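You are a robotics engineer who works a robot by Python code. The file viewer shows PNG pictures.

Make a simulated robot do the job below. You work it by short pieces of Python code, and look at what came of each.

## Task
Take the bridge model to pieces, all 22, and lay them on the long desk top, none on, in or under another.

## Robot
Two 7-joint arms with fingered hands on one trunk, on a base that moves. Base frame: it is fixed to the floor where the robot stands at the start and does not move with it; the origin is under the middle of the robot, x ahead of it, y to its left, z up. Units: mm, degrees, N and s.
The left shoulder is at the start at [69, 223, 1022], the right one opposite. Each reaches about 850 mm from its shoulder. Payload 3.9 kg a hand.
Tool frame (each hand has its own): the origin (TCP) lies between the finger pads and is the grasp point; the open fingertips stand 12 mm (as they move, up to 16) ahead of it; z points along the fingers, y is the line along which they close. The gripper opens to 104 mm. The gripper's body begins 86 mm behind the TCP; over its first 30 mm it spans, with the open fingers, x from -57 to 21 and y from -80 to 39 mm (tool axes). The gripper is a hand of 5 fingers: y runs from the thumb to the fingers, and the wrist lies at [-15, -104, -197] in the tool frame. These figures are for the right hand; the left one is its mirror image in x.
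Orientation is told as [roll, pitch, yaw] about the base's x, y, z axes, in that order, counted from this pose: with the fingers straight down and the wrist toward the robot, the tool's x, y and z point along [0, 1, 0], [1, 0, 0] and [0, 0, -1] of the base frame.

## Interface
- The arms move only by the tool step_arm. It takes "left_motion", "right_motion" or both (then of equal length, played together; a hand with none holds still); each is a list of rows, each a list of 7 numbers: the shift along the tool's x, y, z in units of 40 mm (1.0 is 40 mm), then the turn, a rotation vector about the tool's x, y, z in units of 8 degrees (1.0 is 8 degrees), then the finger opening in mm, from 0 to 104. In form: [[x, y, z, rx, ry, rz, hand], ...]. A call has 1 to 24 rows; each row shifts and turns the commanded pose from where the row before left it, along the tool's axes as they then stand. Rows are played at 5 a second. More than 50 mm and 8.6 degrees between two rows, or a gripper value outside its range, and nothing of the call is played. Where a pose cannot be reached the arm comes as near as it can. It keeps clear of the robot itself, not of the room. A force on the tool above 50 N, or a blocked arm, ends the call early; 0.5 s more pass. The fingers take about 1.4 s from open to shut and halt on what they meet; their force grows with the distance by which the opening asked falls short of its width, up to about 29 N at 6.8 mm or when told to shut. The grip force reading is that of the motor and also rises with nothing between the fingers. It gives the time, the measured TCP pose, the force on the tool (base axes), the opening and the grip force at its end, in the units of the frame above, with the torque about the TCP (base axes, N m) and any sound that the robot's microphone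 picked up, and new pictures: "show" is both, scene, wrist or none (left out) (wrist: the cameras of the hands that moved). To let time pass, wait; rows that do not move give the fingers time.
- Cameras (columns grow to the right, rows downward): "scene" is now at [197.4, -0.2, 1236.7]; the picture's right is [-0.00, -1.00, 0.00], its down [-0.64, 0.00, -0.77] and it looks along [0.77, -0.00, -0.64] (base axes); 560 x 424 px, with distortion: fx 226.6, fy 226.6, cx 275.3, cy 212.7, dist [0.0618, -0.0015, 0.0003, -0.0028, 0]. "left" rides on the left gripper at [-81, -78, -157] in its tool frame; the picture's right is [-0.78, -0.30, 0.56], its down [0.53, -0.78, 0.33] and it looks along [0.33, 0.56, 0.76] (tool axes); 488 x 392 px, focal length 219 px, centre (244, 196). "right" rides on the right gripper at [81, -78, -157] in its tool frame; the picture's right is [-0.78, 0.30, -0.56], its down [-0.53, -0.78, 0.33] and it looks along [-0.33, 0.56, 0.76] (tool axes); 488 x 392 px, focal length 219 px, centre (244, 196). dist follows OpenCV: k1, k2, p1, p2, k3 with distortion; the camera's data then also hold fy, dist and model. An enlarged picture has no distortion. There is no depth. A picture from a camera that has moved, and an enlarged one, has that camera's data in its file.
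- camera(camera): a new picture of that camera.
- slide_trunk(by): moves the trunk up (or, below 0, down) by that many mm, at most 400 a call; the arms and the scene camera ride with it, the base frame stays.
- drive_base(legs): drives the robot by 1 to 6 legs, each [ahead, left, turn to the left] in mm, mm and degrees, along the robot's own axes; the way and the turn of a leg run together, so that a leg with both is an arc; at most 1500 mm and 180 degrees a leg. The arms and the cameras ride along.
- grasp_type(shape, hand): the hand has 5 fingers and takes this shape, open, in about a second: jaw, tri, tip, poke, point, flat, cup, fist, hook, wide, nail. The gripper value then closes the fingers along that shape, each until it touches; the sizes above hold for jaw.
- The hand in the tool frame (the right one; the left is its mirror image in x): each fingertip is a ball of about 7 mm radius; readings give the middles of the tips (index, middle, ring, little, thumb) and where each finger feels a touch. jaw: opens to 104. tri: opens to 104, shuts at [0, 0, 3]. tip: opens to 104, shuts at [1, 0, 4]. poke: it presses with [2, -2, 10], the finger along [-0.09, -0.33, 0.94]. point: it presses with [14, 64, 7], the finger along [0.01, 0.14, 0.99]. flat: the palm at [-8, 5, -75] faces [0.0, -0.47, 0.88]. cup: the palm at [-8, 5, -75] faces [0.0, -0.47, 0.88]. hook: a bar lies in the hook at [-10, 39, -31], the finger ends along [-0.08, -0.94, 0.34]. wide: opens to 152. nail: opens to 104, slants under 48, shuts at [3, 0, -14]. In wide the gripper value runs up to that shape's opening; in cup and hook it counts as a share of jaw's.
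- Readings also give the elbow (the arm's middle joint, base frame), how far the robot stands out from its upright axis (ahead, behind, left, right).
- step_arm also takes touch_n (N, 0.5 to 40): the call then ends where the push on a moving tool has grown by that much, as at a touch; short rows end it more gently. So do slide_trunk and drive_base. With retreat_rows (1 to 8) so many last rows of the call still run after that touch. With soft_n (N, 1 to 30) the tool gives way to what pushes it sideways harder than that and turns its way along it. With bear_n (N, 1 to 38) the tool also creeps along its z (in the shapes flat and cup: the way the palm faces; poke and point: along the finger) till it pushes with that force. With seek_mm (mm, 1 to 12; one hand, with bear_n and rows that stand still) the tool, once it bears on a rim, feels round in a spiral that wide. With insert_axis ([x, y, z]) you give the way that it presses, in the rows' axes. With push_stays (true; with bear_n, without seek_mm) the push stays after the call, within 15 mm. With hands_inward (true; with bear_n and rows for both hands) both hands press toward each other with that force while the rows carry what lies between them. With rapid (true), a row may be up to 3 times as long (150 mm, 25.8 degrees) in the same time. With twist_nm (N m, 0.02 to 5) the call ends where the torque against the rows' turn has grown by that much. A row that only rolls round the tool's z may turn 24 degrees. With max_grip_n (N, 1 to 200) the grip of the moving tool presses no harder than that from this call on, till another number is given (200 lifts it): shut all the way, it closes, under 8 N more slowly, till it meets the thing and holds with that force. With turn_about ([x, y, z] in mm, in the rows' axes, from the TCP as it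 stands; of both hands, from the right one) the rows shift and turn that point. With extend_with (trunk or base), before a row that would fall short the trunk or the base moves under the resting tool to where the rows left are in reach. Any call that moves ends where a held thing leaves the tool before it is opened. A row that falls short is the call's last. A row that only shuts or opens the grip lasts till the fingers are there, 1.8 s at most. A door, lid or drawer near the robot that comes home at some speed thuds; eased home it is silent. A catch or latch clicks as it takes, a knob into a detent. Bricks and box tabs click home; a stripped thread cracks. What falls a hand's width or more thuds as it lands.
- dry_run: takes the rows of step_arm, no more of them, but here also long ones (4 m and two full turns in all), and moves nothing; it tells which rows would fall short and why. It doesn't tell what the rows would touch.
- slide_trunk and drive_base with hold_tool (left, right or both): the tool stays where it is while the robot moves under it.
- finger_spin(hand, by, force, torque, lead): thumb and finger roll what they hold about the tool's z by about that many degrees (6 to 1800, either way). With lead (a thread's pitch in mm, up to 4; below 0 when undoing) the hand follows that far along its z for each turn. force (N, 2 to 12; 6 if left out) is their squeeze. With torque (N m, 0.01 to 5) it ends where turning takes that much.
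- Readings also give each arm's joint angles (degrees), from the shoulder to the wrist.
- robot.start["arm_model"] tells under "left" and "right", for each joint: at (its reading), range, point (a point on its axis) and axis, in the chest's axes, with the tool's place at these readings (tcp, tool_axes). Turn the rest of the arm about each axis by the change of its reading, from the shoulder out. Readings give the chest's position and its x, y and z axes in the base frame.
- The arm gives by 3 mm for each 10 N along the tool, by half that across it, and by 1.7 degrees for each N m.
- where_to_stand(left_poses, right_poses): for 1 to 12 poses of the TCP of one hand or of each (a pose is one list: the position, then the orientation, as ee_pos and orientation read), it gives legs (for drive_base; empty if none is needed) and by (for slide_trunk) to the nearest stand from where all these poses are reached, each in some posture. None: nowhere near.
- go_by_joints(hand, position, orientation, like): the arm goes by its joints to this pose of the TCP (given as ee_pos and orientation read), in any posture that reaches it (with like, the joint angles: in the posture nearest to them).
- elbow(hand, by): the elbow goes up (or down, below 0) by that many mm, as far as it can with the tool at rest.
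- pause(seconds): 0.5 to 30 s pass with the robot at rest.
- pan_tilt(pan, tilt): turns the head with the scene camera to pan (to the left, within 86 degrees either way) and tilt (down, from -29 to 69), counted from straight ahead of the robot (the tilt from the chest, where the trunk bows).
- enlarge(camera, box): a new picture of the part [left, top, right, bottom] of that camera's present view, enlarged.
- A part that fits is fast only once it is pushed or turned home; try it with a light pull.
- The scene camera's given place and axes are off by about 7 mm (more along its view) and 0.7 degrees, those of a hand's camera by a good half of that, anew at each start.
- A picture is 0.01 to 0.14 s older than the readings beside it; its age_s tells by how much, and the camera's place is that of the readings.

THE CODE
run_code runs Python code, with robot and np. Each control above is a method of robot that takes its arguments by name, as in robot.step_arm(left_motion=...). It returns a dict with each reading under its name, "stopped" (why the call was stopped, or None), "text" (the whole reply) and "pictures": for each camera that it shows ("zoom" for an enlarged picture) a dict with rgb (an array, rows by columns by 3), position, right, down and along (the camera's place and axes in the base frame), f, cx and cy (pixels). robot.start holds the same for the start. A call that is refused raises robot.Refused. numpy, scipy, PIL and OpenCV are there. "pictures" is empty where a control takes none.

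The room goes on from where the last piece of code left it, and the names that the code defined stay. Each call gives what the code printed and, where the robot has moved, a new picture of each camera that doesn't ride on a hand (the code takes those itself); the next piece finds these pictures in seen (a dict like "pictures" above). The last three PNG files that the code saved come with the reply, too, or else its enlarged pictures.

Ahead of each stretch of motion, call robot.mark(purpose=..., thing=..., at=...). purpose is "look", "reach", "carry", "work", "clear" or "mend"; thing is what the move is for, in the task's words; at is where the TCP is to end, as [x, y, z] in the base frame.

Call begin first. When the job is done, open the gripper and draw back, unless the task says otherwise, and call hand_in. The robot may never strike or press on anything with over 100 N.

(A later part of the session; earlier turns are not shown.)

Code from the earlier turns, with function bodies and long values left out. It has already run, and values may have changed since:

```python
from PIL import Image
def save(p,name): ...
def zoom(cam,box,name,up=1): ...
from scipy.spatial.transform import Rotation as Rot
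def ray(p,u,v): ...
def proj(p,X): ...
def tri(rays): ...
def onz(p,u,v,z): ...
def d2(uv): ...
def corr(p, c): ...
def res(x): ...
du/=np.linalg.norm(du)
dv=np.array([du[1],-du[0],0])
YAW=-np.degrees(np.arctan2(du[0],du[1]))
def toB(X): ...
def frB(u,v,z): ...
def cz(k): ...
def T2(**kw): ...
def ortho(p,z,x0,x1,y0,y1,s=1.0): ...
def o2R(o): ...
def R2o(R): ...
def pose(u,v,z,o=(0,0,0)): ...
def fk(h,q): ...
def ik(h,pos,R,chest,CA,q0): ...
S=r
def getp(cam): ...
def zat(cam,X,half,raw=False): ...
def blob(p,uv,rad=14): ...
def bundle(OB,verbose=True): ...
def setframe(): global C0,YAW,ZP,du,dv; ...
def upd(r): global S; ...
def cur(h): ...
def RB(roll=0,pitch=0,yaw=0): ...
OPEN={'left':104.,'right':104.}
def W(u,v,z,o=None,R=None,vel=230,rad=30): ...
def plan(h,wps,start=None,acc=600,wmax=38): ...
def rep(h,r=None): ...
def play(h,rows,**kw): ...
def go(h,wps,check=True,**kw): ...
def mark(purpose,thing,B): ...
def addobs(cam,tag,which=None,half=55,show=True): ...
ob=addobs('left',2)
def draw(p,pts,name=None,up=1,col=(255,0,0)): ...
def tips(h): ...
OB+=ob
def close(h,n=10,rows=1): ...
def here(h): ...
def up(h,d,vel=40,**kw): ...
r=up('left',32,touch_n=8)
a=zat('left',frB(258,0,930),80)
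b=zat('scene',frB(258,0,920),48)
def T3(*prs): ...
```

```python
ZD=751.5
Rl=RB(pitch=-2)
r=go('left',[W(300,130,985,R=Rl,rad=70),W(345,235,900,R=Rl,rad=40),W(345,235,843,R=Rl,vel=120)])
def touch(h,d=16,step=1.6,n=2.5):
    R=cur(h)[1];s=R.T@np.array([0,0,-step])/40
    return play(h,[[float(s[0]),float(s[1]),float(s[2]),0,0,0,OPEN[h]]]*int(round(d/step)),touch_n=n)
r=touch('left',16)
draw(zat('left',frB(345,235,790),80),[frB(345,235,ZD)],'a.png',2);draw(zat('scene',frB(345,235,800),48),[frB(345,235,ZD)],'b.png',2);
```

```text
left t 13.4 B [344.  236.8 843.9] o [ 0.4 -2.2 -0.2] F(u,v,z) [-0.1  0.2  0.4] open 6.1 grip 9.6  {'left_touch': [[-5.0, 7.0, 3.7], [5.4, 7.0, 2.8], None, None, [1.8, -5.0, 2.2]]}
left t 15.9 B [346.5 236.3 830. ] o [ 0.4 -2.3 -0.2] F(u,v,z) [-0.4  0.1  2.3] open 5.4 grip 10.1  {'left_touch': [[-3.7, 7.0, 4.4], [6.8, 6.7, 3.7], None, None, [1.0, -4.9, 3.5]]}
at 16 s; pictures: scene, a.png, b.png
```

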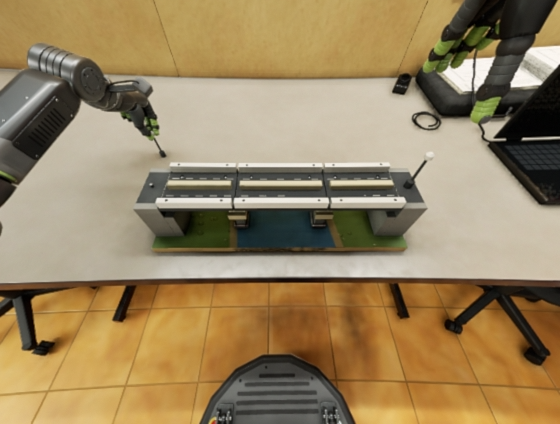

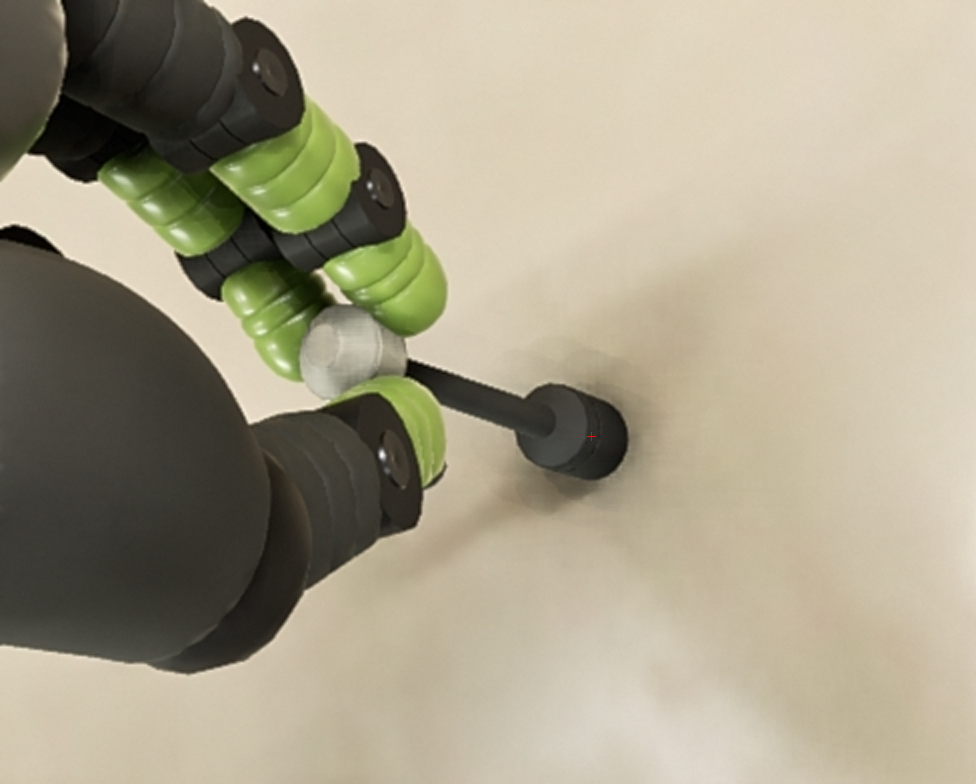

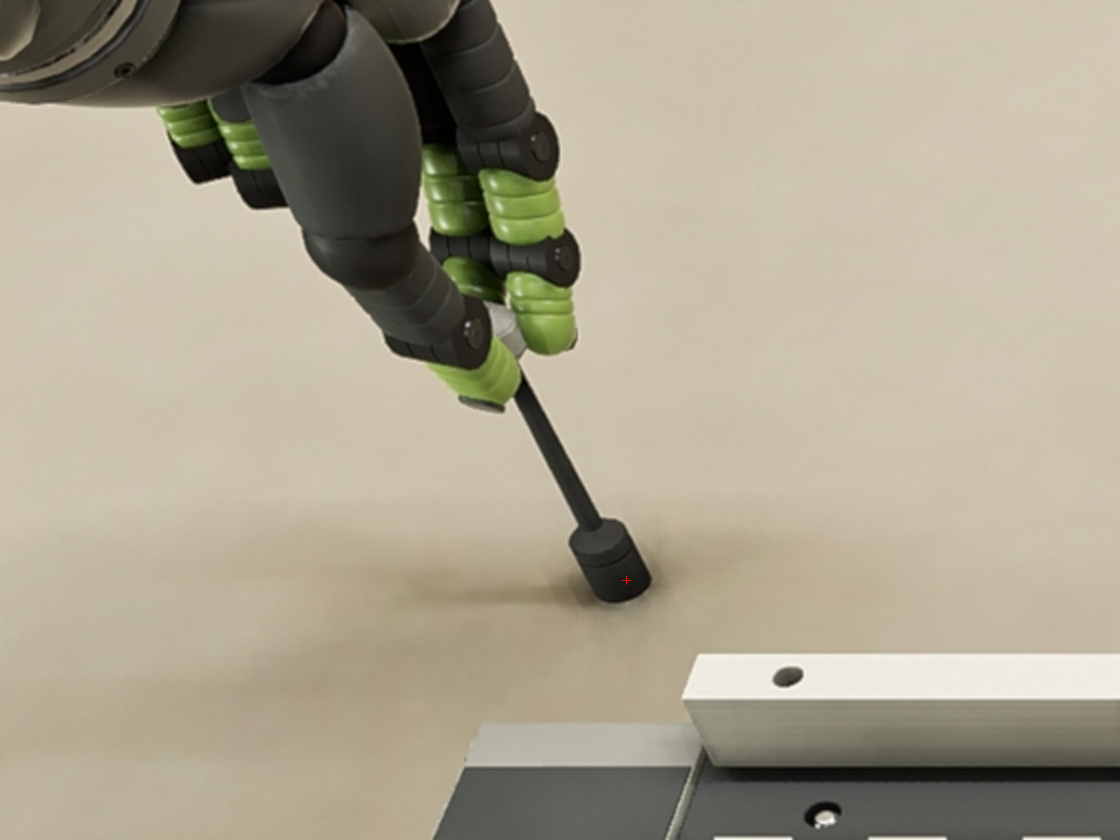

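```python
def release(h,o=30,steps=(14,22)):
    return play(h,[[0,0,0,0,0,0,float(x)] for x in list(steps)+[o]])
mark('clear','lamp post (bridge piece)',(345,235,870))
r=release('left',36,(10,16,26))
draw(zat('scene',frB(345,235,800),48),[frB(345,235,ZD)],'b.png',1);
mark('reach','far left parapet (bridge piece)',(162,48,885))
r=go('left',[W(345,235,925,R=Rl,rad=45,vel=160),W(162,48,950,o=30,rad=25),W(162,48,915,o=30,vel=120)])
ob=addobs('left',3,['F1','F2','N1','N2','F3'])
draw(zat('left',frB(162,48,890),90),tips('left'),'a.png',2);draw(zat('scene',frB(162,48,900),60),tips('left'),'c.png',2);
```

```text
left t 18.1 B [346.  236.2 828.7] o [ 0.4 -2.2 -0.2] F(u,v,z) [-0.4 -0.5  0.5] open 35.4 grip 0.1  {'left_mean force': [-0.04, 0.17, 0.65], 'right_mean force': [-0.01, 0.03, 0.02]}
left t 20.8 B [160.6  46.4 914.3] o [-0.3  0.   0.3] F(u,v,z) [ 0.2 -0.3 -0.5] open 30.4 grip 0.1  {}
left F1 [244.8 199.1] None
left F2 [246.6 198.3] [4.8 2.3]
left N1 [244.1 341.9] [3.8 6.2]
left N2 [244.7 196.9] None
left F3 [247.9 198.7] [6.1 1. ]
at 21 s; pictures: scene, b.png, a.png, c.png
```

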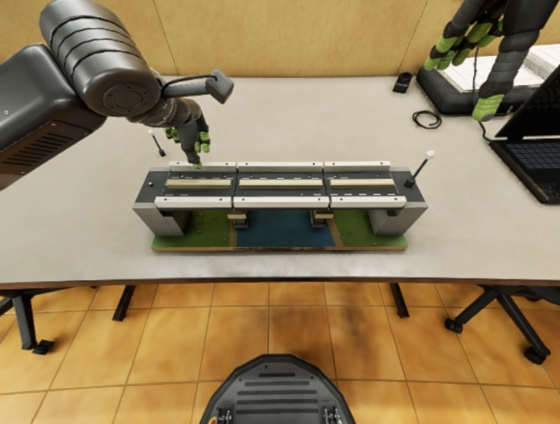

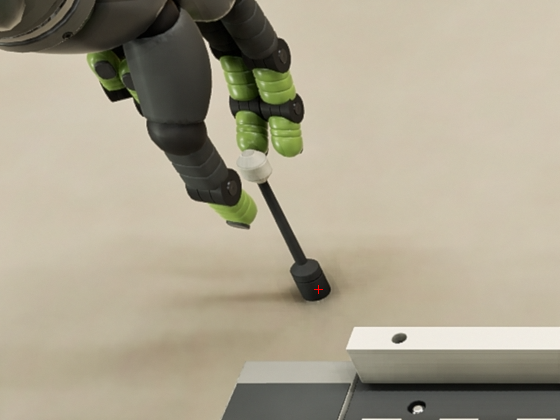

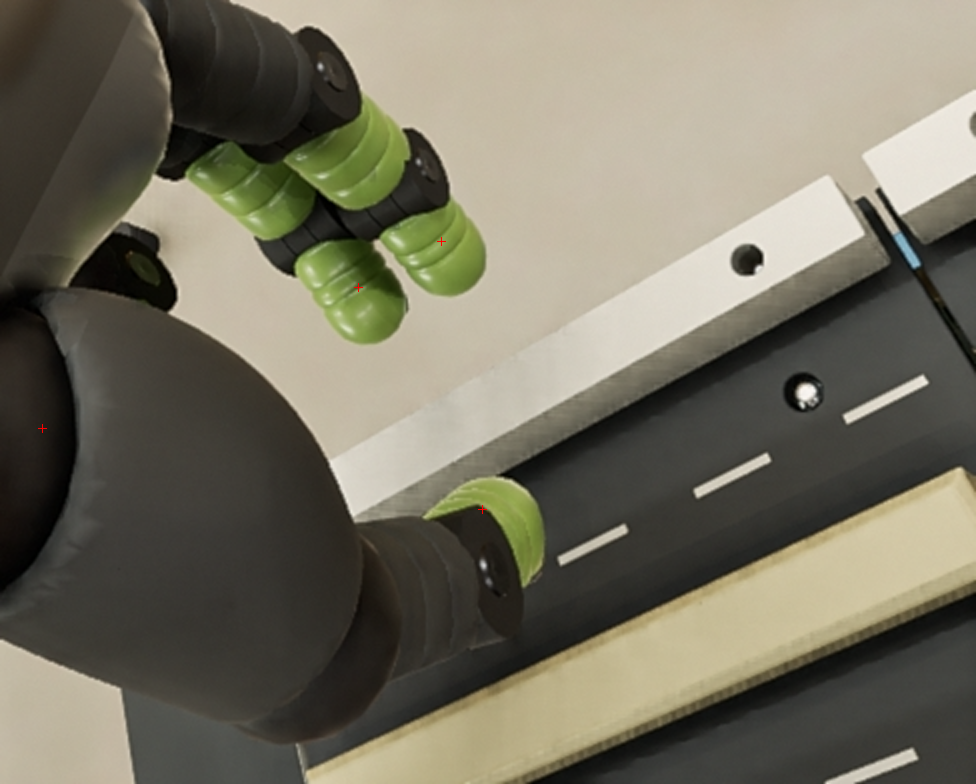

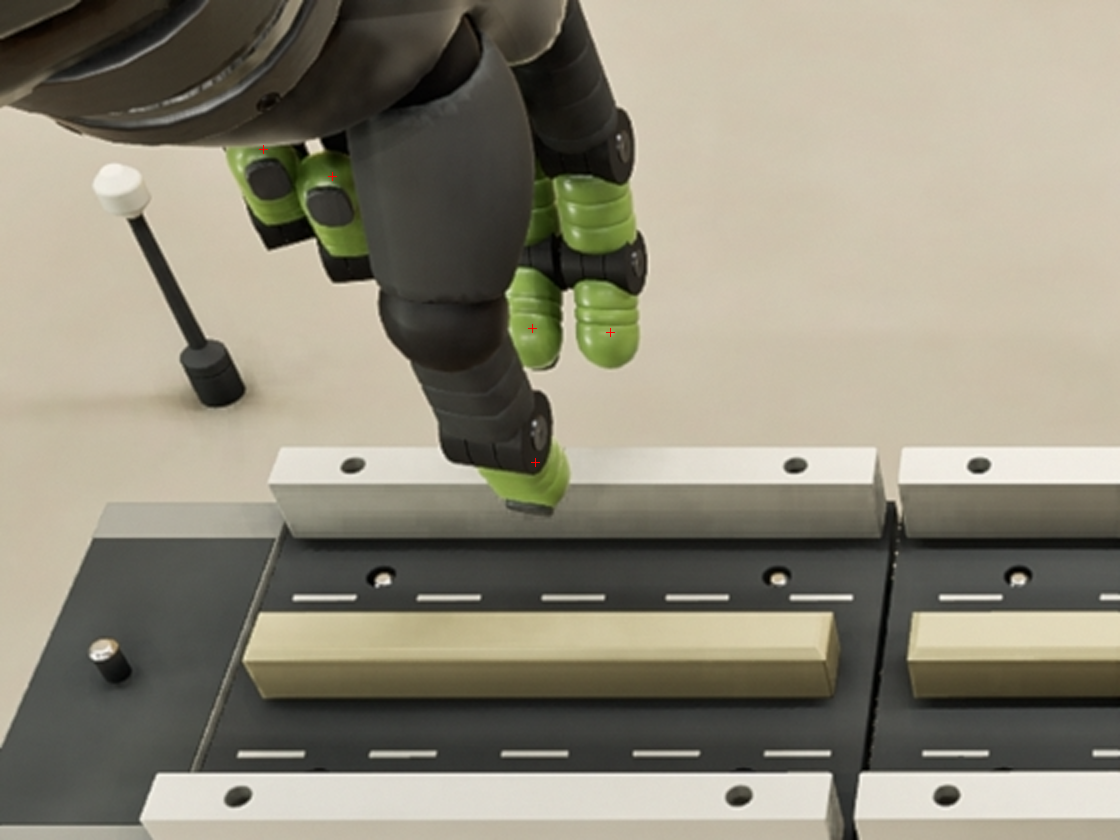

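```python
a=zat('left',frB(162,48,890),90);b=zat('scene',frB(162,48,900),60)
h0=here('left')
for nm,pa,pb in (('knuckle',(489,568),(540,431)),('index knuckle',(428,160),(636,262)),('median top far R',(962,467),(838,612)),('F2',(748,259),(795,465))):
    X,e=T3((a,pa),(b,pb));print(nm,X,X-h0,e)
for nm,uv in (('parapet near top edge',(600,484)),('parapet far top edge',(600,448))):
    print(nm,toB(onz(b,*d2(uv),888)))
for z in (870,872,874): print(z,toB(onz(b,*d2((600,537)),z)),toB(onz(b,*d2((600,698)),z)))
for z in (884,886,888): print(z,toB(onz(b,*d2((600,613)),z)),toB(onz(b,*d2((600,660)),z)))
```

```text
knuckle [150.8   9.5 932.5] [ -9.8 -36.9  18.2] [0.2, 0.2]
index knuckle [143.3  73.4 923.9] [-17.2  27.1   9.6] [0.5, 0.5]
median top far R [ 98.9   5.8 884.6] [-61.7 -40.6 -29.7] [0.4, 0.4]
F2 [111.4  46.3 889.9] [-49.2  -0.1 -24.4] [0.2, 0.2]
parapet near top edge [155.2  42.2 888. ]
parapet far top edge [157.2  54.  888. ]
870 [159.9  43.9 870. ] [151.4  -5.7 870. ]
872 [159.   41.9 872. ] [150.6  -7.5 872. ]
874 [158.2  39.8 874. ] [149.8  -9.3 874. ]
884 [150.    6.3 884. ] [147.7  -7.4 884. ]
886 [149.2   4.4 886. ] [146.9  -9.2 886. ]
888 [148.4   2.5 888. ] [146.1 -11.1 888. ]
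at 21 s; pictures: 156_zoom.png, 158_zoom.png
```

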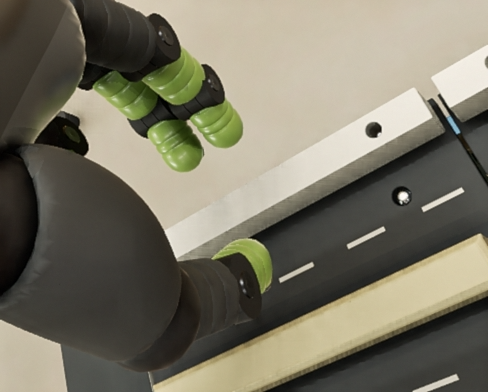

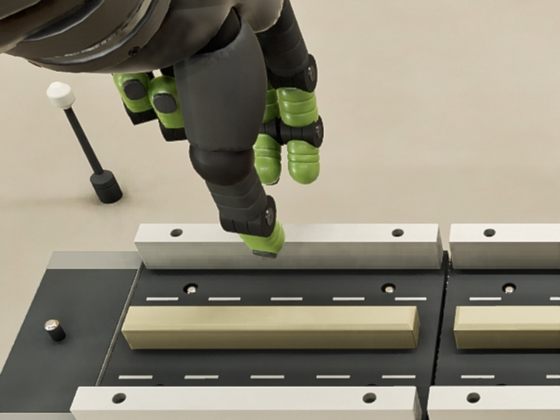

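```python
r=go('left',[W(162,48,886.5,o=26,vel=80)])
r=close('left',14)
mark('carry','far left parapet (bridge piece)',(385,160,765))
r=up('left',22,touch_n=14)
draw(zat('left',frB(162,48,890),120),[],'a.png',2);draw(zat('scene',frB(162,48,900),60),[],'c.png',2);
```

```text
left t 21.9 B [162.5  49.  889.5] o [-0.2  0.1 -0.3] F(u,v,z) [0.9 0.2 0.8] open 24.5 grip 0.1  {}
left t 23.2 B [162.4  49.1 889.1] o [-0.2  0.  -0.3] F(u,v,z) [-0.2  0.1 -0.8] open 10.6 grip 13.5  {'left_mean force': [0.3, 0.26, 0.31], 'left_touch': [[-8.3, 7.0, 4.2], [8.7, 6.0, 3.1], None, None, [0.0, -5.2, 1.7]], 'right_mean force': [-0.06, -0.07, 0.05]}
[[-8.2, 12.1, 3.9], [9.4, 10.5, 4.2], [25.0, -6.2, -56.1], [35.9, -8.1, -63.5], [-0.2, -10.7, 2.0]]
left t 24.4 B [161.1  50.5 909. ] o [-0.2  0.  -0.3] F(u,v,z) [ 0.3 -0.2  0.2] open 9.2 grip 13.7  {'left_touch': [[-8.7, 6.8, 4.3], [9.6, 7.7, 3.1], None, None, [-0.2, -4.3, 2.6]]}
at 24 s; pictures: scene, a.png, c.png
```

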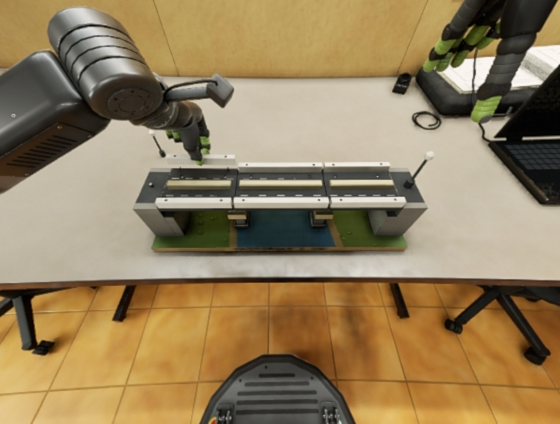

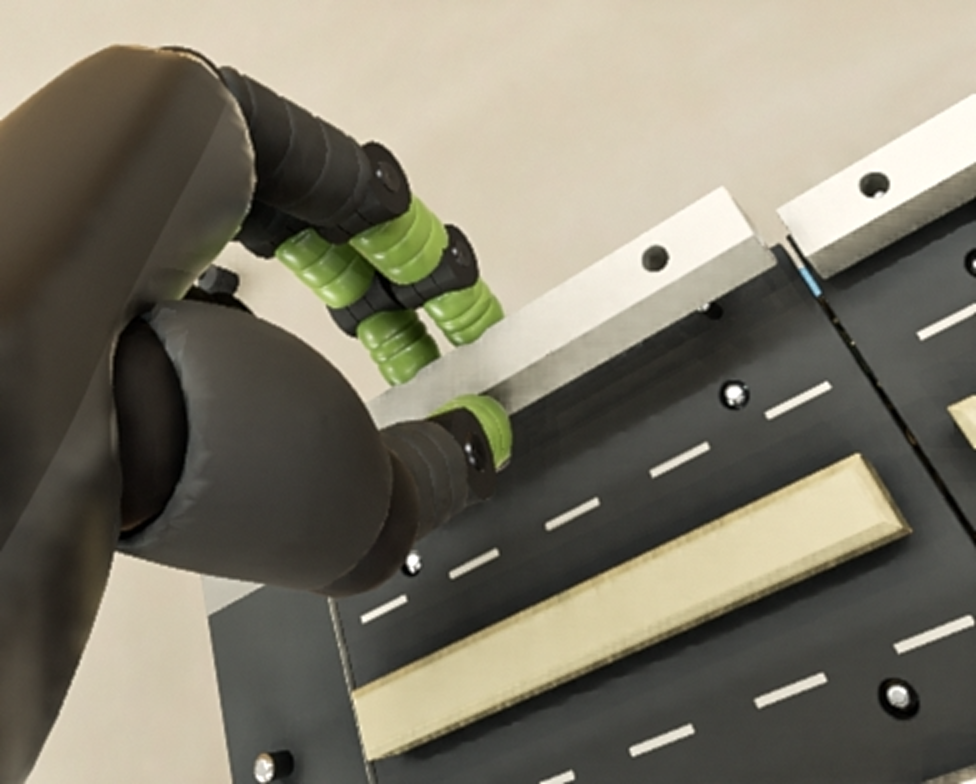

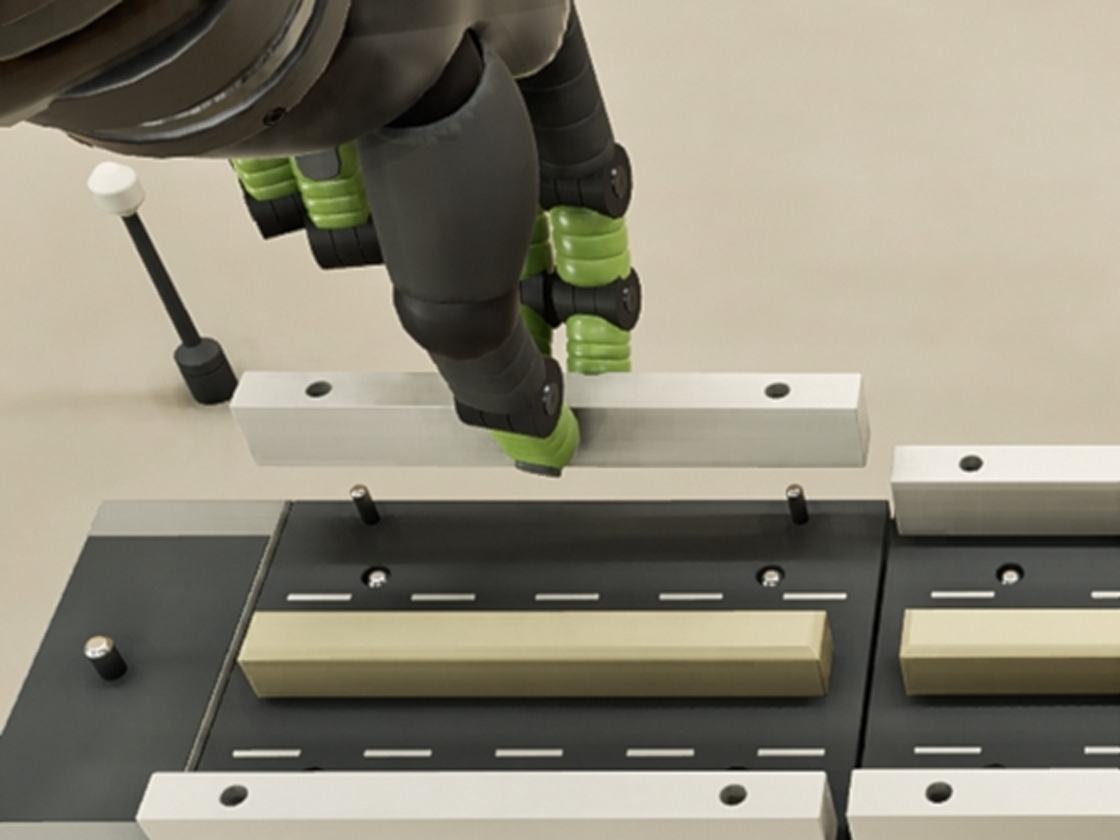

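```python
a=zat('left',frB(162,48,890),120);b=zat('scene',frB(162,48,900),60)
h0=here('left')
for nm,pa,pb in (('top far',(724,187),(862,374)),('top near',(750,232),(857,407)),('bot near',(778,264),(863,466)),('hole',(655,258),(777,390)),('F3',(875,184),(970,463)),('deck hole',(735,395),(770,576))):
    X,e=T3((a,pa),(b,pb));print(nm,X,X-h0,e)
print(toB(onz(b,*d2((318,389)),909)),toB(onz(b,*d2((777,390)),909)))
```

```text
top far [ 92.6  51.8 910.7] [-68.5   1.2   1.7] [0.1, 0.1]
top near [ 92.9  41.8 910. ] [-68.2  -8.8   1. ] [0.2, 0.2]
bot near [ 93.1  39.6 895.1] [-68.  -10.9 -13.9] [0.2, 0.2]
hole [110.3  46.5 910.8] [-50.7  -4.1   1.8] [0.1, 0.1]
F3 [ 70.3  45.9 890.2] [-90.8  -4.7 -18.8] [0.1, 0.1]
deck hole [116.2  27.7 872.8] [-44.9 -22.8 -36.2] [0.2, 0.2]
[211.5  49.1 909. ] [111.   48.5 909. ]
at 24 s; pictures: 170_zoom.png, 172_zoom.png
```

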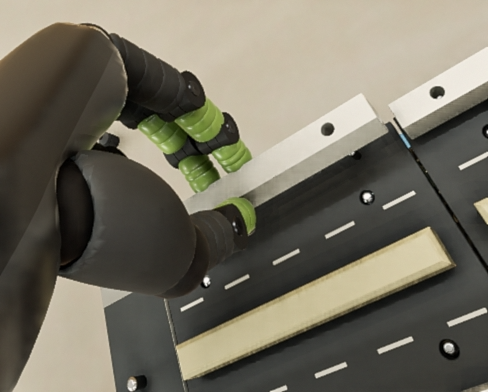

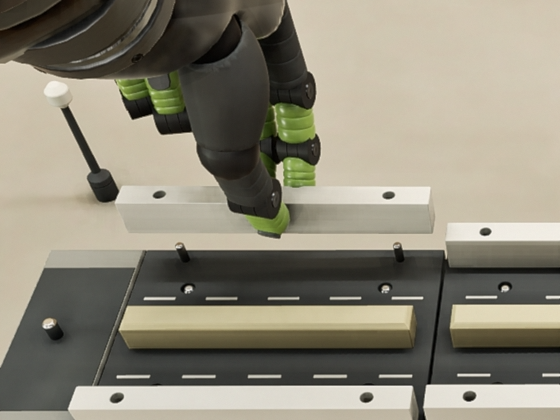

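```python
r=go('left',[W(162,48,935,rad=20,vel=150),W(385,160,935,rad=70),W(385,160,776,vel=200)])
r=touch('left',18,step=2,n=2.5)
draw(zat('left',frB(385,160,760),120),[],'a.png',2);draw(zat('scene',frB(385,160,770),60),[],'c.png',2);
```

```text
left t 27.0 B [386.8 158.7 777. ] o [0.2 0.2 0.2] F(u,v,z) [-0.1 -0.2 -0.7] open 9.6 grip 13.7  {'left_touch': [[-7.9, 6.4, 2.5], [8.9, 6.9, 2.8], None, None, [0.3, -5.2, 2.7]]}
left t 29.1 B [386.2 158.4 766.3] o [0.2 0.2 0.2] F(u,v,z) [0.2 0.9 2.7] open 9.7 grip 13.7 STOP:stopped in row 8 (left hand): the force on the tool changed by as much as was asked; the commanded pose now lies on the row's line, as far along as the tool got {'left_touch': [[-8.0, 6.4, 2.5], [8.9, 6.9, 2.9], None, None, [-0.5, -6.6, 2.0]]}
at 29 s; pictures: scene, a.png, c.png
```

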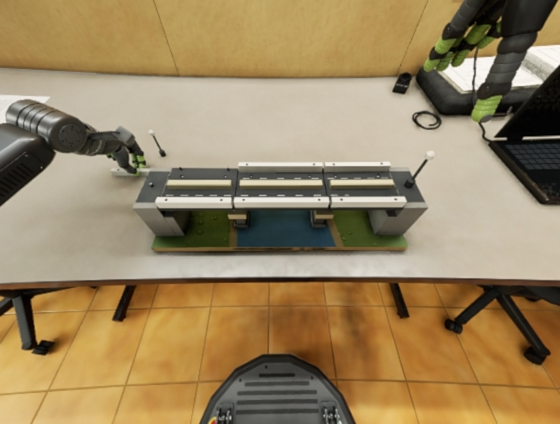

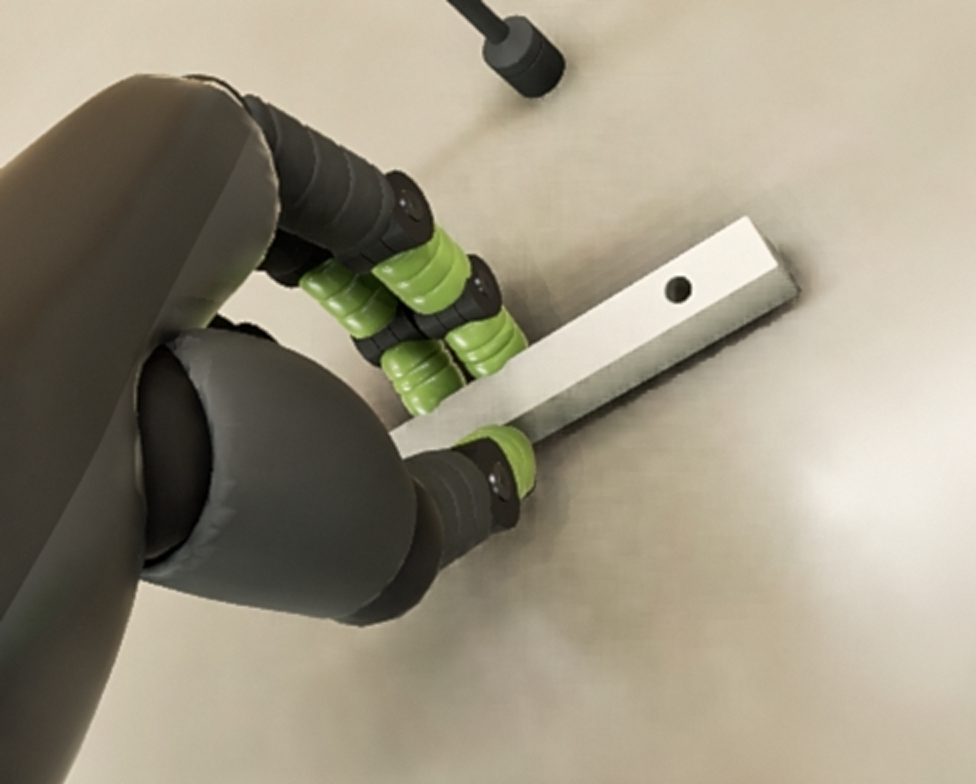

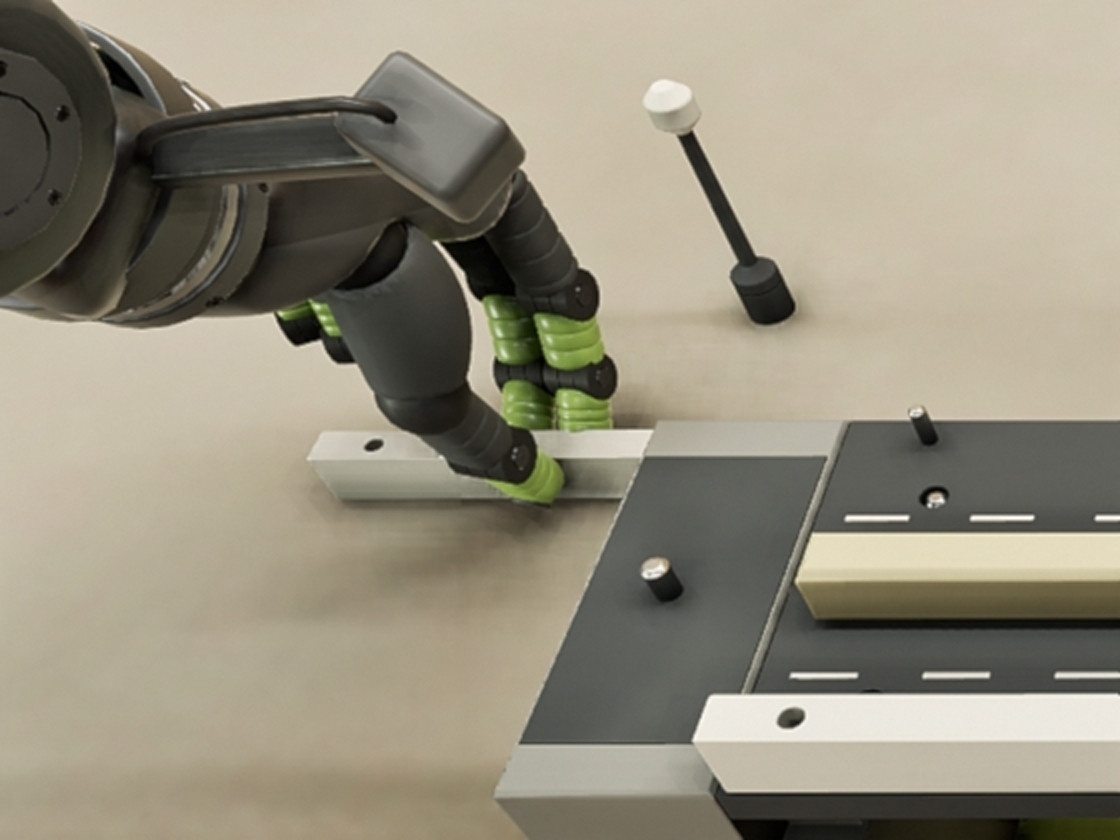

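```python
EST={h:(np.array(S[h+'_ee_pos'],float),o2R(S[h+'_orientation'])) for h in ('left','right')}
def meas(h): return np.array(S[h+'_ee_pos'],float),o2R(S[h+'_orientation'])
def cur(h): return EST[h]
def here(h): return toB(EST[h][0])
def tips(h):
    p,R=meas(h);return [p+R@np.array(t) for t in S[h+'_fingertips']]
def play(h,rows,**kw):
    for i in range(0,len(rows),24):
        ch=rows[i:i+24]
        r=upd(robot.step_arm(**{h+'_motion':ch},**kw))
        OPEN[h]=ch[-1][6]
        p,R=EST[h]
        for w in ch:
            p=p+R@np.array(w[:3])*40;R=R@Rot.from_rotvec(np.radians(np.array(w[3:6])*8)).as_matrix()
        pm,Rm=meas(h)
        if r['stopped']:
            EST[h]=(pm,Rm);break
        k=0.25 if np.linalg.norm(pm-p)<6 else 1.0
        if k==1: print('!! off by',pm-p)
        EST[h]=(p+k*(pm-p),Rot.from_rotvec(k*Rot.from_matrix(Rm@R.T).as_rotvec()).as_matrix()@R)
    rep(h,r);return r
def rep(h,r=None):
    r=r or S
    f=np.array(r[h+'_wrist_force'])
    ex={k:v for k,v in r.items() if (k in ('heard',h+'_touch',h+'_mean force'))}
    print(h[0],r['time'],'B',toB(r[h+'_ee_pos']),'o',np.array(r[h+'_orientation'])-[0,0,YAW],'F',np.array([f@du,f@dv,f[2]]),'op',r[h+'_opening'],'g',r[h+'_finger_force'],'STOP:'+str(r['stopped'])[:110] if r['stopped'] else '',ex or '')
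def ok(r):
    if r['stopped']: raise RuntimeError(r['stopped'])
    return r
def close(h,n=14,target=None):
    s=np.zeros(3)
    if target is not None:
        e=frB(*target)-meas(h)[0]
        e=np.where(np.abs(e)>1.2,e*0.6,0);s=cur(h)[1].T@e/40
    r=play(h,[[float(s[0]),float(s[1]),float(s[2]),0,0,0,0]],max_grip_n=n);return r
def held(h,lo,hi):
    t=S.get(h+'_touch');assert lo<=S[h+'_opening']<=hi and t and t[4] is not None and (t[0] is not None or t[1] is not None),'not held'
def views(h,B,half=120,sh=60):
    a=draw(zat(h,frB(*B),half),[],None,1);b=draw(zat('scene',frB(*B),sh),[],None,1)
    return np.hstack([np.pad(a,((0,b.shape[0]-a.shape[0]),(0,0),(0,0))),b])
def show(name,*ims): Image.fromarray(np.vstack(ims)).save(name)
mark('clear','far left parapet (bridge piece)',(385,160,810))
ok(release('left',28,(15,22)))
mark('reach','near left parapet (bridge piece)',(162,-47,886))
ok(go('left',[W(385,160,930,rad=60),W(162,-47,930,o=26,rad=25),W(162,-47,886,o=26,vel=90)]))
v1=views('left',(162,-47,885))
ok(close('left',14,(162,-47,886.5)));held('left',7,14)
mark('carry','near left parapet (bridge piece)',(385,110,764))
ok(up('left',22,touch_n=14));held('left',7,14)
show('a.png',v1,views('left',(162,-47,895)))
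```

```text
l 31.0 B [388.2 158.4 764.1] o [0.2 0.2 0.2] F [0.8 0.8 0.7] op 29.0 g 0.0  {'left_mean force': [-0.02, -0.38, 0.58]}
l 34.2 B [162.7 -47.3 883.7] o [ 0.  -0.2 -0.3] F [-0.6  0.6  0.4] op 27.0 g 0.1  
l 34.8 B [162.7 -49.  885.9] o [ 0.  -0.1 -0.3] F [0.  0.4 0.2] op 10.9 g 0.1  {'left_touch': [None, [9.5, 5.9, 5.5], None, None, None]}
Traceback (most recent call last):
  File "code24", line 48, in <module>
    ok(close('left',14,(162,-47,886.5)));held('left',7,14)
                                         ~~~~^^^^^^^^^^^^^
  File "code24", line 38, in held
    t=S.get(h+'_touch');assert lo<=S[h+'_opening']<=hi and t and t[4] is not None and (t[0] is not None or t[1] is not None),'not held'
                               ^^^^^^^^^^^^^^^^^^^^^^^^^^^^^^^^^^^^^^^^^^^^^^^^^^^^^^^^^^^^^^^^^^^^^^^^^^^^^^^^^^^^^^^^^^^^^
AssertionError: not held
at 35 s; pictures: scene, 185_zoom.png, 187_zoom.png
```

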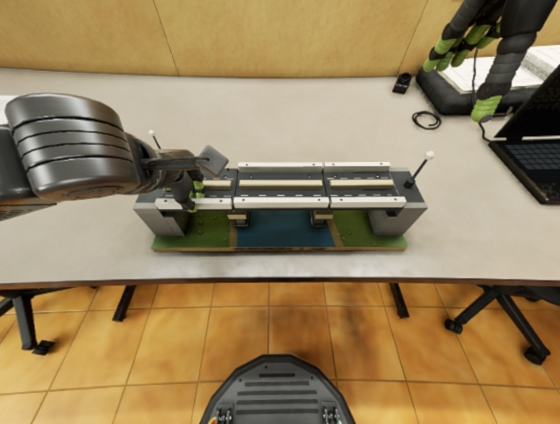

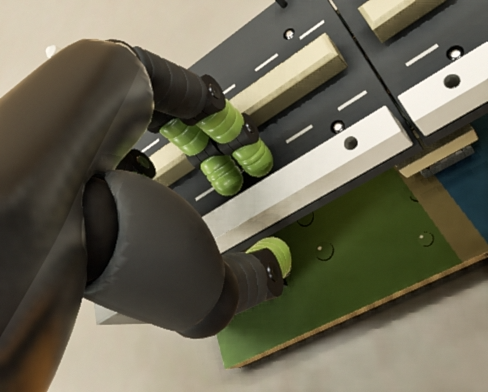

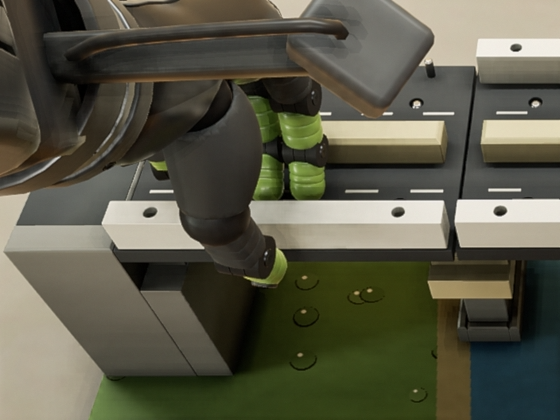

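```python
def close(h,n=14,target=None):
    rows=[[0,0,0,0,0,0,0]]
    if target is not None:
        e=frB(*target)-meas(h)[0]
        e=np.where(np.abs(e)>1.8,e*0.7,0);s=cur(h)[1].T@e/40
        if np.any(e): rows=[[float(s[0]),float(s[1]),float(s[2]),0,0,0,0]]+rows*3
    return play(h,rows,max_grip_n=n)
ok(close('left',14));held('left',7,14)
mark('carry','near left parapet (bridge piece)',(385,110,764))
ok(up('left',22,touch_n=14));held('left',7,14)
show('a.png',views('left',(162,-47,895)))
```

```text
l 35.9 B [162.7 -48.5 885.9] o [ 0.  -0.2 -0.3] F [-0.4  1.  -0.6] op 5.6 g 14.2  {'left_mean force': [0.98, 0.11, 0.05], 'left_touch': [[-8.0, 4.7, 5.2], [9.3, 5.6, 4.5], None, None, [0.0, -6.5, 2.7]]}
Traceback (most recent call last):
  File "code25", line 9, in <module>
    ok(close('left',14));held('left',7,14)
                         ~~~~^^^^^^^^^^^^^
  File "code24", line 38, in held
    t=S.get(h+'_touch');assert lo<=S[h+'_opening']<=hi and t and t[4] is not None and (t[0] is not None or t[1] is not None),'not held'
                               ^^^^^^^^^^^^^^^^^^^^^^^^^^^^^^^^^^^^^^^^^^^^^^^^^^^^^^^^^^^^^^^^^^^^^^^^^^^^^^^^^^^^^^^^^^^^^
AssertionError: not held
at 36 s; pictures: scene
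```

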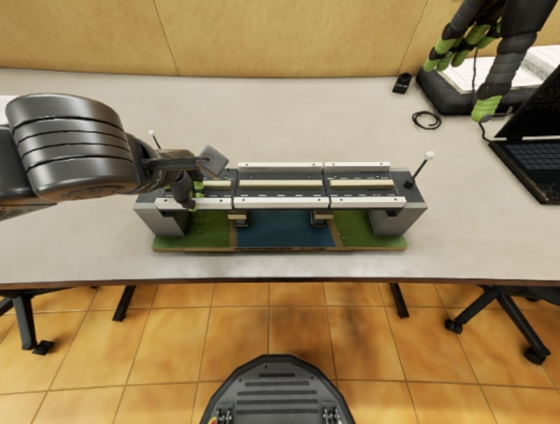

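```python
def held(h,lo,hi):
    t=S.get(h+'_touch');assert t and t[4] is not None and (t[0] is not None or t[1] is not None),'not held'
    w=np.mean([x[1] for x in t[:2] if x is not None])-t[4][1];assert lo<=w<=hi,'width %.1f'%w
def touch(h,d=16,step=2,n=2.5):
    R=cur(h)[1];s=R.T@np.array([0,0,-step])/40
    r=play(h,[[float(s[0]),float(s[1]),float(s[2]),0,0,0,OPEN[h]]]*int(round(d/step)),touch_n=n)
    if r['stopped']: EST[h]=(EST[h][0]-[0,0,1.2],EST[h][1])
    return r
def landed(h,r,z,tol=4):
    zz=toB(meas(h)[0])[2]
    assert abs(zz-z)<tol and (r['stopped'] or r[h+'_wrist_force'][2]>1.8),'landing z %.1f'%zz
held('left',8,15)
mark('carry','near left parapet (bridge piece)',(385,110,764))
ok(up('left',22,touch_n=14));held('left',8,15)
v1=views('left',(162,-47,895))
ok(go('left',[W(162,-47,928,rad=18,vel=150),W(385,110,928,rad=70),W(385,110,772,vel=200)]))
r=touch('left',16);landed('left',r,763)
show('a.png',v1,views('left',(385,110,765)))
```

```text
l 37.2 B [162.1 -48.5 909.6] o [ 0.  -0.1 -0.3] F [-0.4  1.  -0.3] op 5.6 g 14.0  {'left_touch': [[-9.3, 4.3, 4.2], [9.0, 5.3, 3.4], None, None, [0.8, -7.4, 2.8]]}
l 40.1 B [388.  110.7 773.1] o [ 0.  -0.1 -0.3] F [0.2 0.3 0. ] op 8.0 g 14.5  {'left_touch': [[-9.0, 4.7, 3.8], [8.8, 5.1, 4.1], None, None, [0.4, -7.1, 1.5]]}
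l 42.0 B [386.4 109.7 764.5] o [ 0.  -0.1 -0.3] F [0.4 0.7 0.8] op 8.0 g 14.1 STOP:stopped in row 7 (left hand): the force on the tool changed by as much as was asked; the commanded pose now li {'left_touch': [[-8.9, 4.9, 3.7], [9.3, 5.2, 4.3], None, None, [0.5, -6.6, 1.4]]}
at 42 s; pictures: scene, a.png
```

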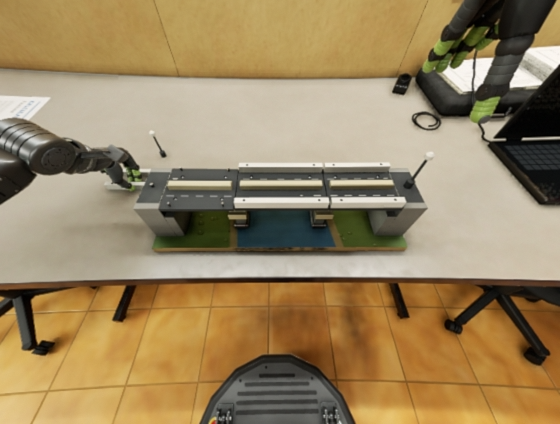

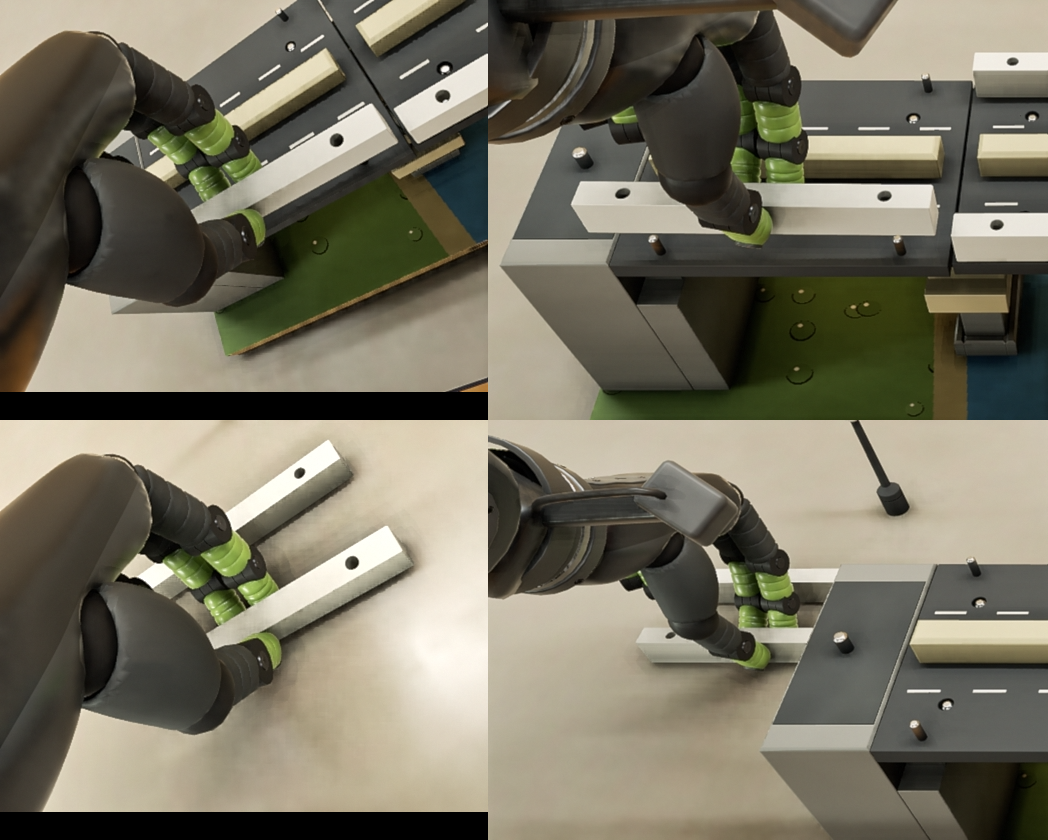

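```python
def letgo(h,thing,o=27):
    b=here(h);mark('clear',thing,(b[0],b[1],b[2]+50));ok(release(h,o,(16,22)))
def reach(h,thing,G,o=26,zc=930,R=None,rad=25,via=None):
    b=here(h);mark('reach',thing,G)
    wp=[W(b[0],b[1],zc,R=cur(h)[1],rad=60)] if b[2]<zc-15 else []
    wp+=(via or [])+[W(G[0],G[1],zc,o=o,rad=rad,R=R),W(*G,o=o,vel=90,R=R)]
    return ok(go(h,wp))
def take(h,thing,G,Pl,n=14,w=(8,15),lift=22,tn=14):
    ok(close(h,n,G));held(h,*w);zg=toB(meas(h)[0])[2]
    mark('carry',thing,Pl)
    ok(up(h,lift,touch_n=tn));held(h,*w);return zg
def put(h,Pl,zc=928,R=None,via=None,rad=70,above=9):
    b=here(h)
    wp=[W(b[0],b[1],zc,R=cur(h)[1],rad=18,vel=150)] if b[2]<zc-4 else []
    ok(go(h,wp+(via or [])+[W(Pl[0],Pl[1],zc,rad=rad,R=R),W(Pl[0],Pl[1],Pl[2]+above,vel=200,R=R)]))
    r=touch(h,above+7);landed(h,r,Pl[2])
letgo('left','near left parapet (bridge piece)')
th='far middle parapet (bridge piece)'
reach('left',th,(0,48.5,886.5))
zg=take('left',th,(0,48.5,886.5),(402,60,764))
v1=views('left',(0,48,895),140,70)
put('left',(402,60,zg-122))
show('a.png',v1,views('left',(400,60,765),140,70))
```

```text
l 44.1 B [386.9 109.6 764.1] o [ 0.  -0.1 -0.3] F [-0.3 -0.4  0. ] op 27.0 g 0.1  {'left_mean force': [-0.08, 0.2, 0.39]}
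l 48.6 B [ -0.8  51.3 887. ] o [0.1 0.1 0.3] F [-0.7 -0.2  0.2] op 27.1 g 0.1  
l 49.9 B [ -2.4  49.9 888.3] o [0.1 0.1 0.3] F [ 0.1 -0.4 -0.1] op 7.5 g 14.3  {'left_mean force': [0.21, 0.04, 0.29], 'left_touch': [[-9.6, 4.0, 4.0], [7.6, 4.6, 3.5], None, None, [0.5, -7.6, 3.0]]}
l 51.2 B [ -0.9  49.3 908.3] o [0.1 0.1 0.3] F [-0.6 -0.  -0.3] op 6.8 g 13.9  {'left_touch': [[-9.2, 4.4, 4.1], [8.3, 3.7, 4.0], None, None, [0.4, -7.4, 3.1]]}
l 55.0 B [401.   59.9 772.7] o [0.  0.1 0.3] F [ 0.9 -0.3 -0.1] op 6.7 g 13.5  {'left_touch': [[-7.4, 3.8, 3.8], [11.1, 2.9, 3.7], None, None, [0.2, -8.2, 3.2]]}
l 56.9 B [401.8  60.6 764.5] o [0.  0.1 0.3] F [1.1 0.1 1.6] op 6.7 g 14.5 STOP:stopped in row 7 (left hand): the force on the tool changed by as much as was asked; the commanded pose now li {'left_touch': [[-8.5, 4.0, 4.1], [10.1, 4.7, 3.8], None, None, [1.0, -7.5, 3.5]]}
at 57 s; pictures: scene, a.png
```

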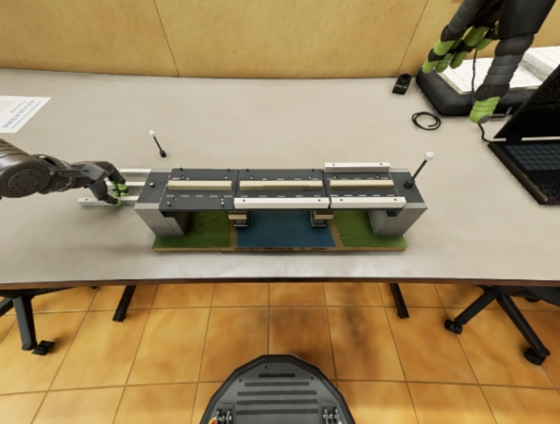

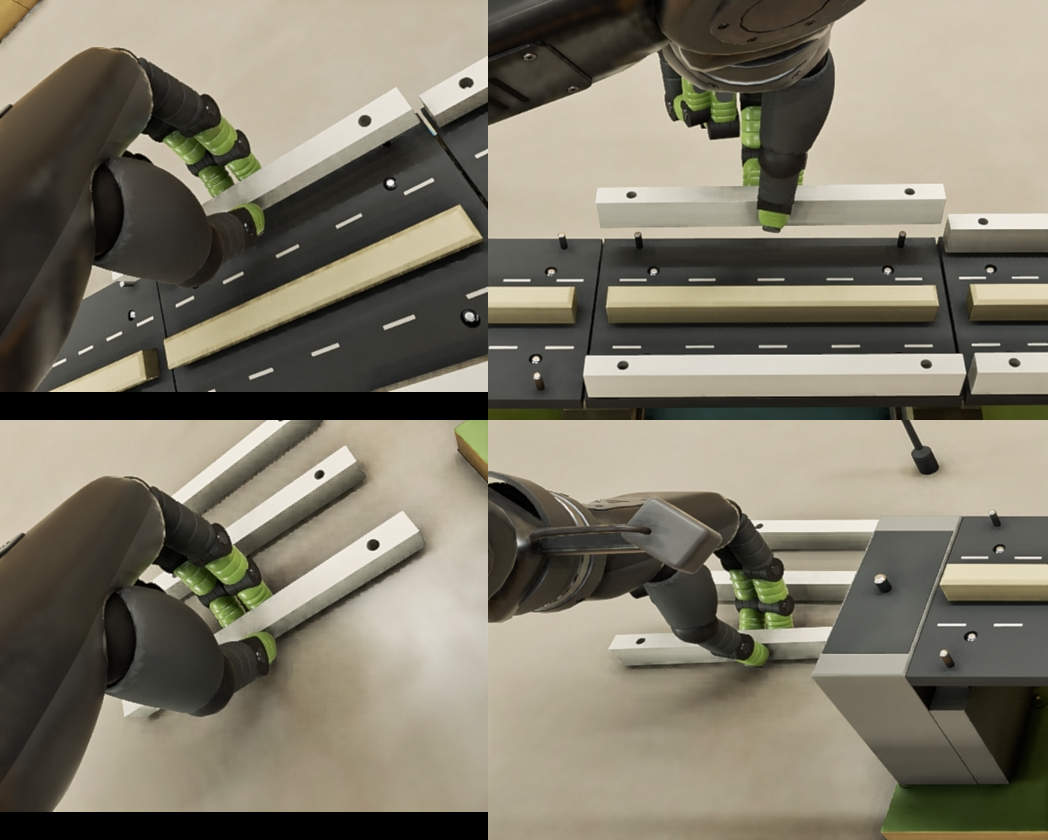

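```python
letgo('left',th)
th='left deck (bridge piece)'
reach('left',th,(162,0,884.5),o=28,zc=925)
zg=take('left',th,(162,0,884.5),(175,180,770),n=20,w=(10,18),lift=24,tn=16)
a=zat('left',frB(162,0,880),140);b=zat('scene',frB(162,0,880),70)
draw(a,[],'a.png',2);draw(b,[],'b.png',2);
```

```text
l 58.8 B [401.8  60.5 764. ] o [0.  0.1 0.3] F [ 0.7 -0.5 -0.1] op 25.6 g 0.1  {'left_mean force': [-0.13, 0.25, 0.69]}
l 62.5 B [163.5  -1.4 886. ] o [ 0.1  0.1 -0.2] F [ 0.9 -0.2 -0.2] op 26.8 g 0.0  
l 64.0 B [163.5  -1.2 886.1] o [ 0.2  0.  -0.2] F [0.2 1.3 0.3] op 9.3 g 20.1  {'left_mean force': [1.01, 0.02, 0.24], 'left_touch': [[-8.5, 8.1, 4.5], [7.3, 8.3, 4.1], None, None, [-0.2, -6.5, 3.1]]}
l 65.4 B [163.4  -0.7 909.2] o [ 0.1  0.  -0.1] F [-0.9 -0.6 -1.5] op 8.4 g 20.2  {'left_touch': [[-9.1, 7.8, 4.0], [7.4, 7.6, 3.9], None, None, [-0.3, -5.8, 2.9]]}
at 65 s; pictures: scene, a.png, b.png
```

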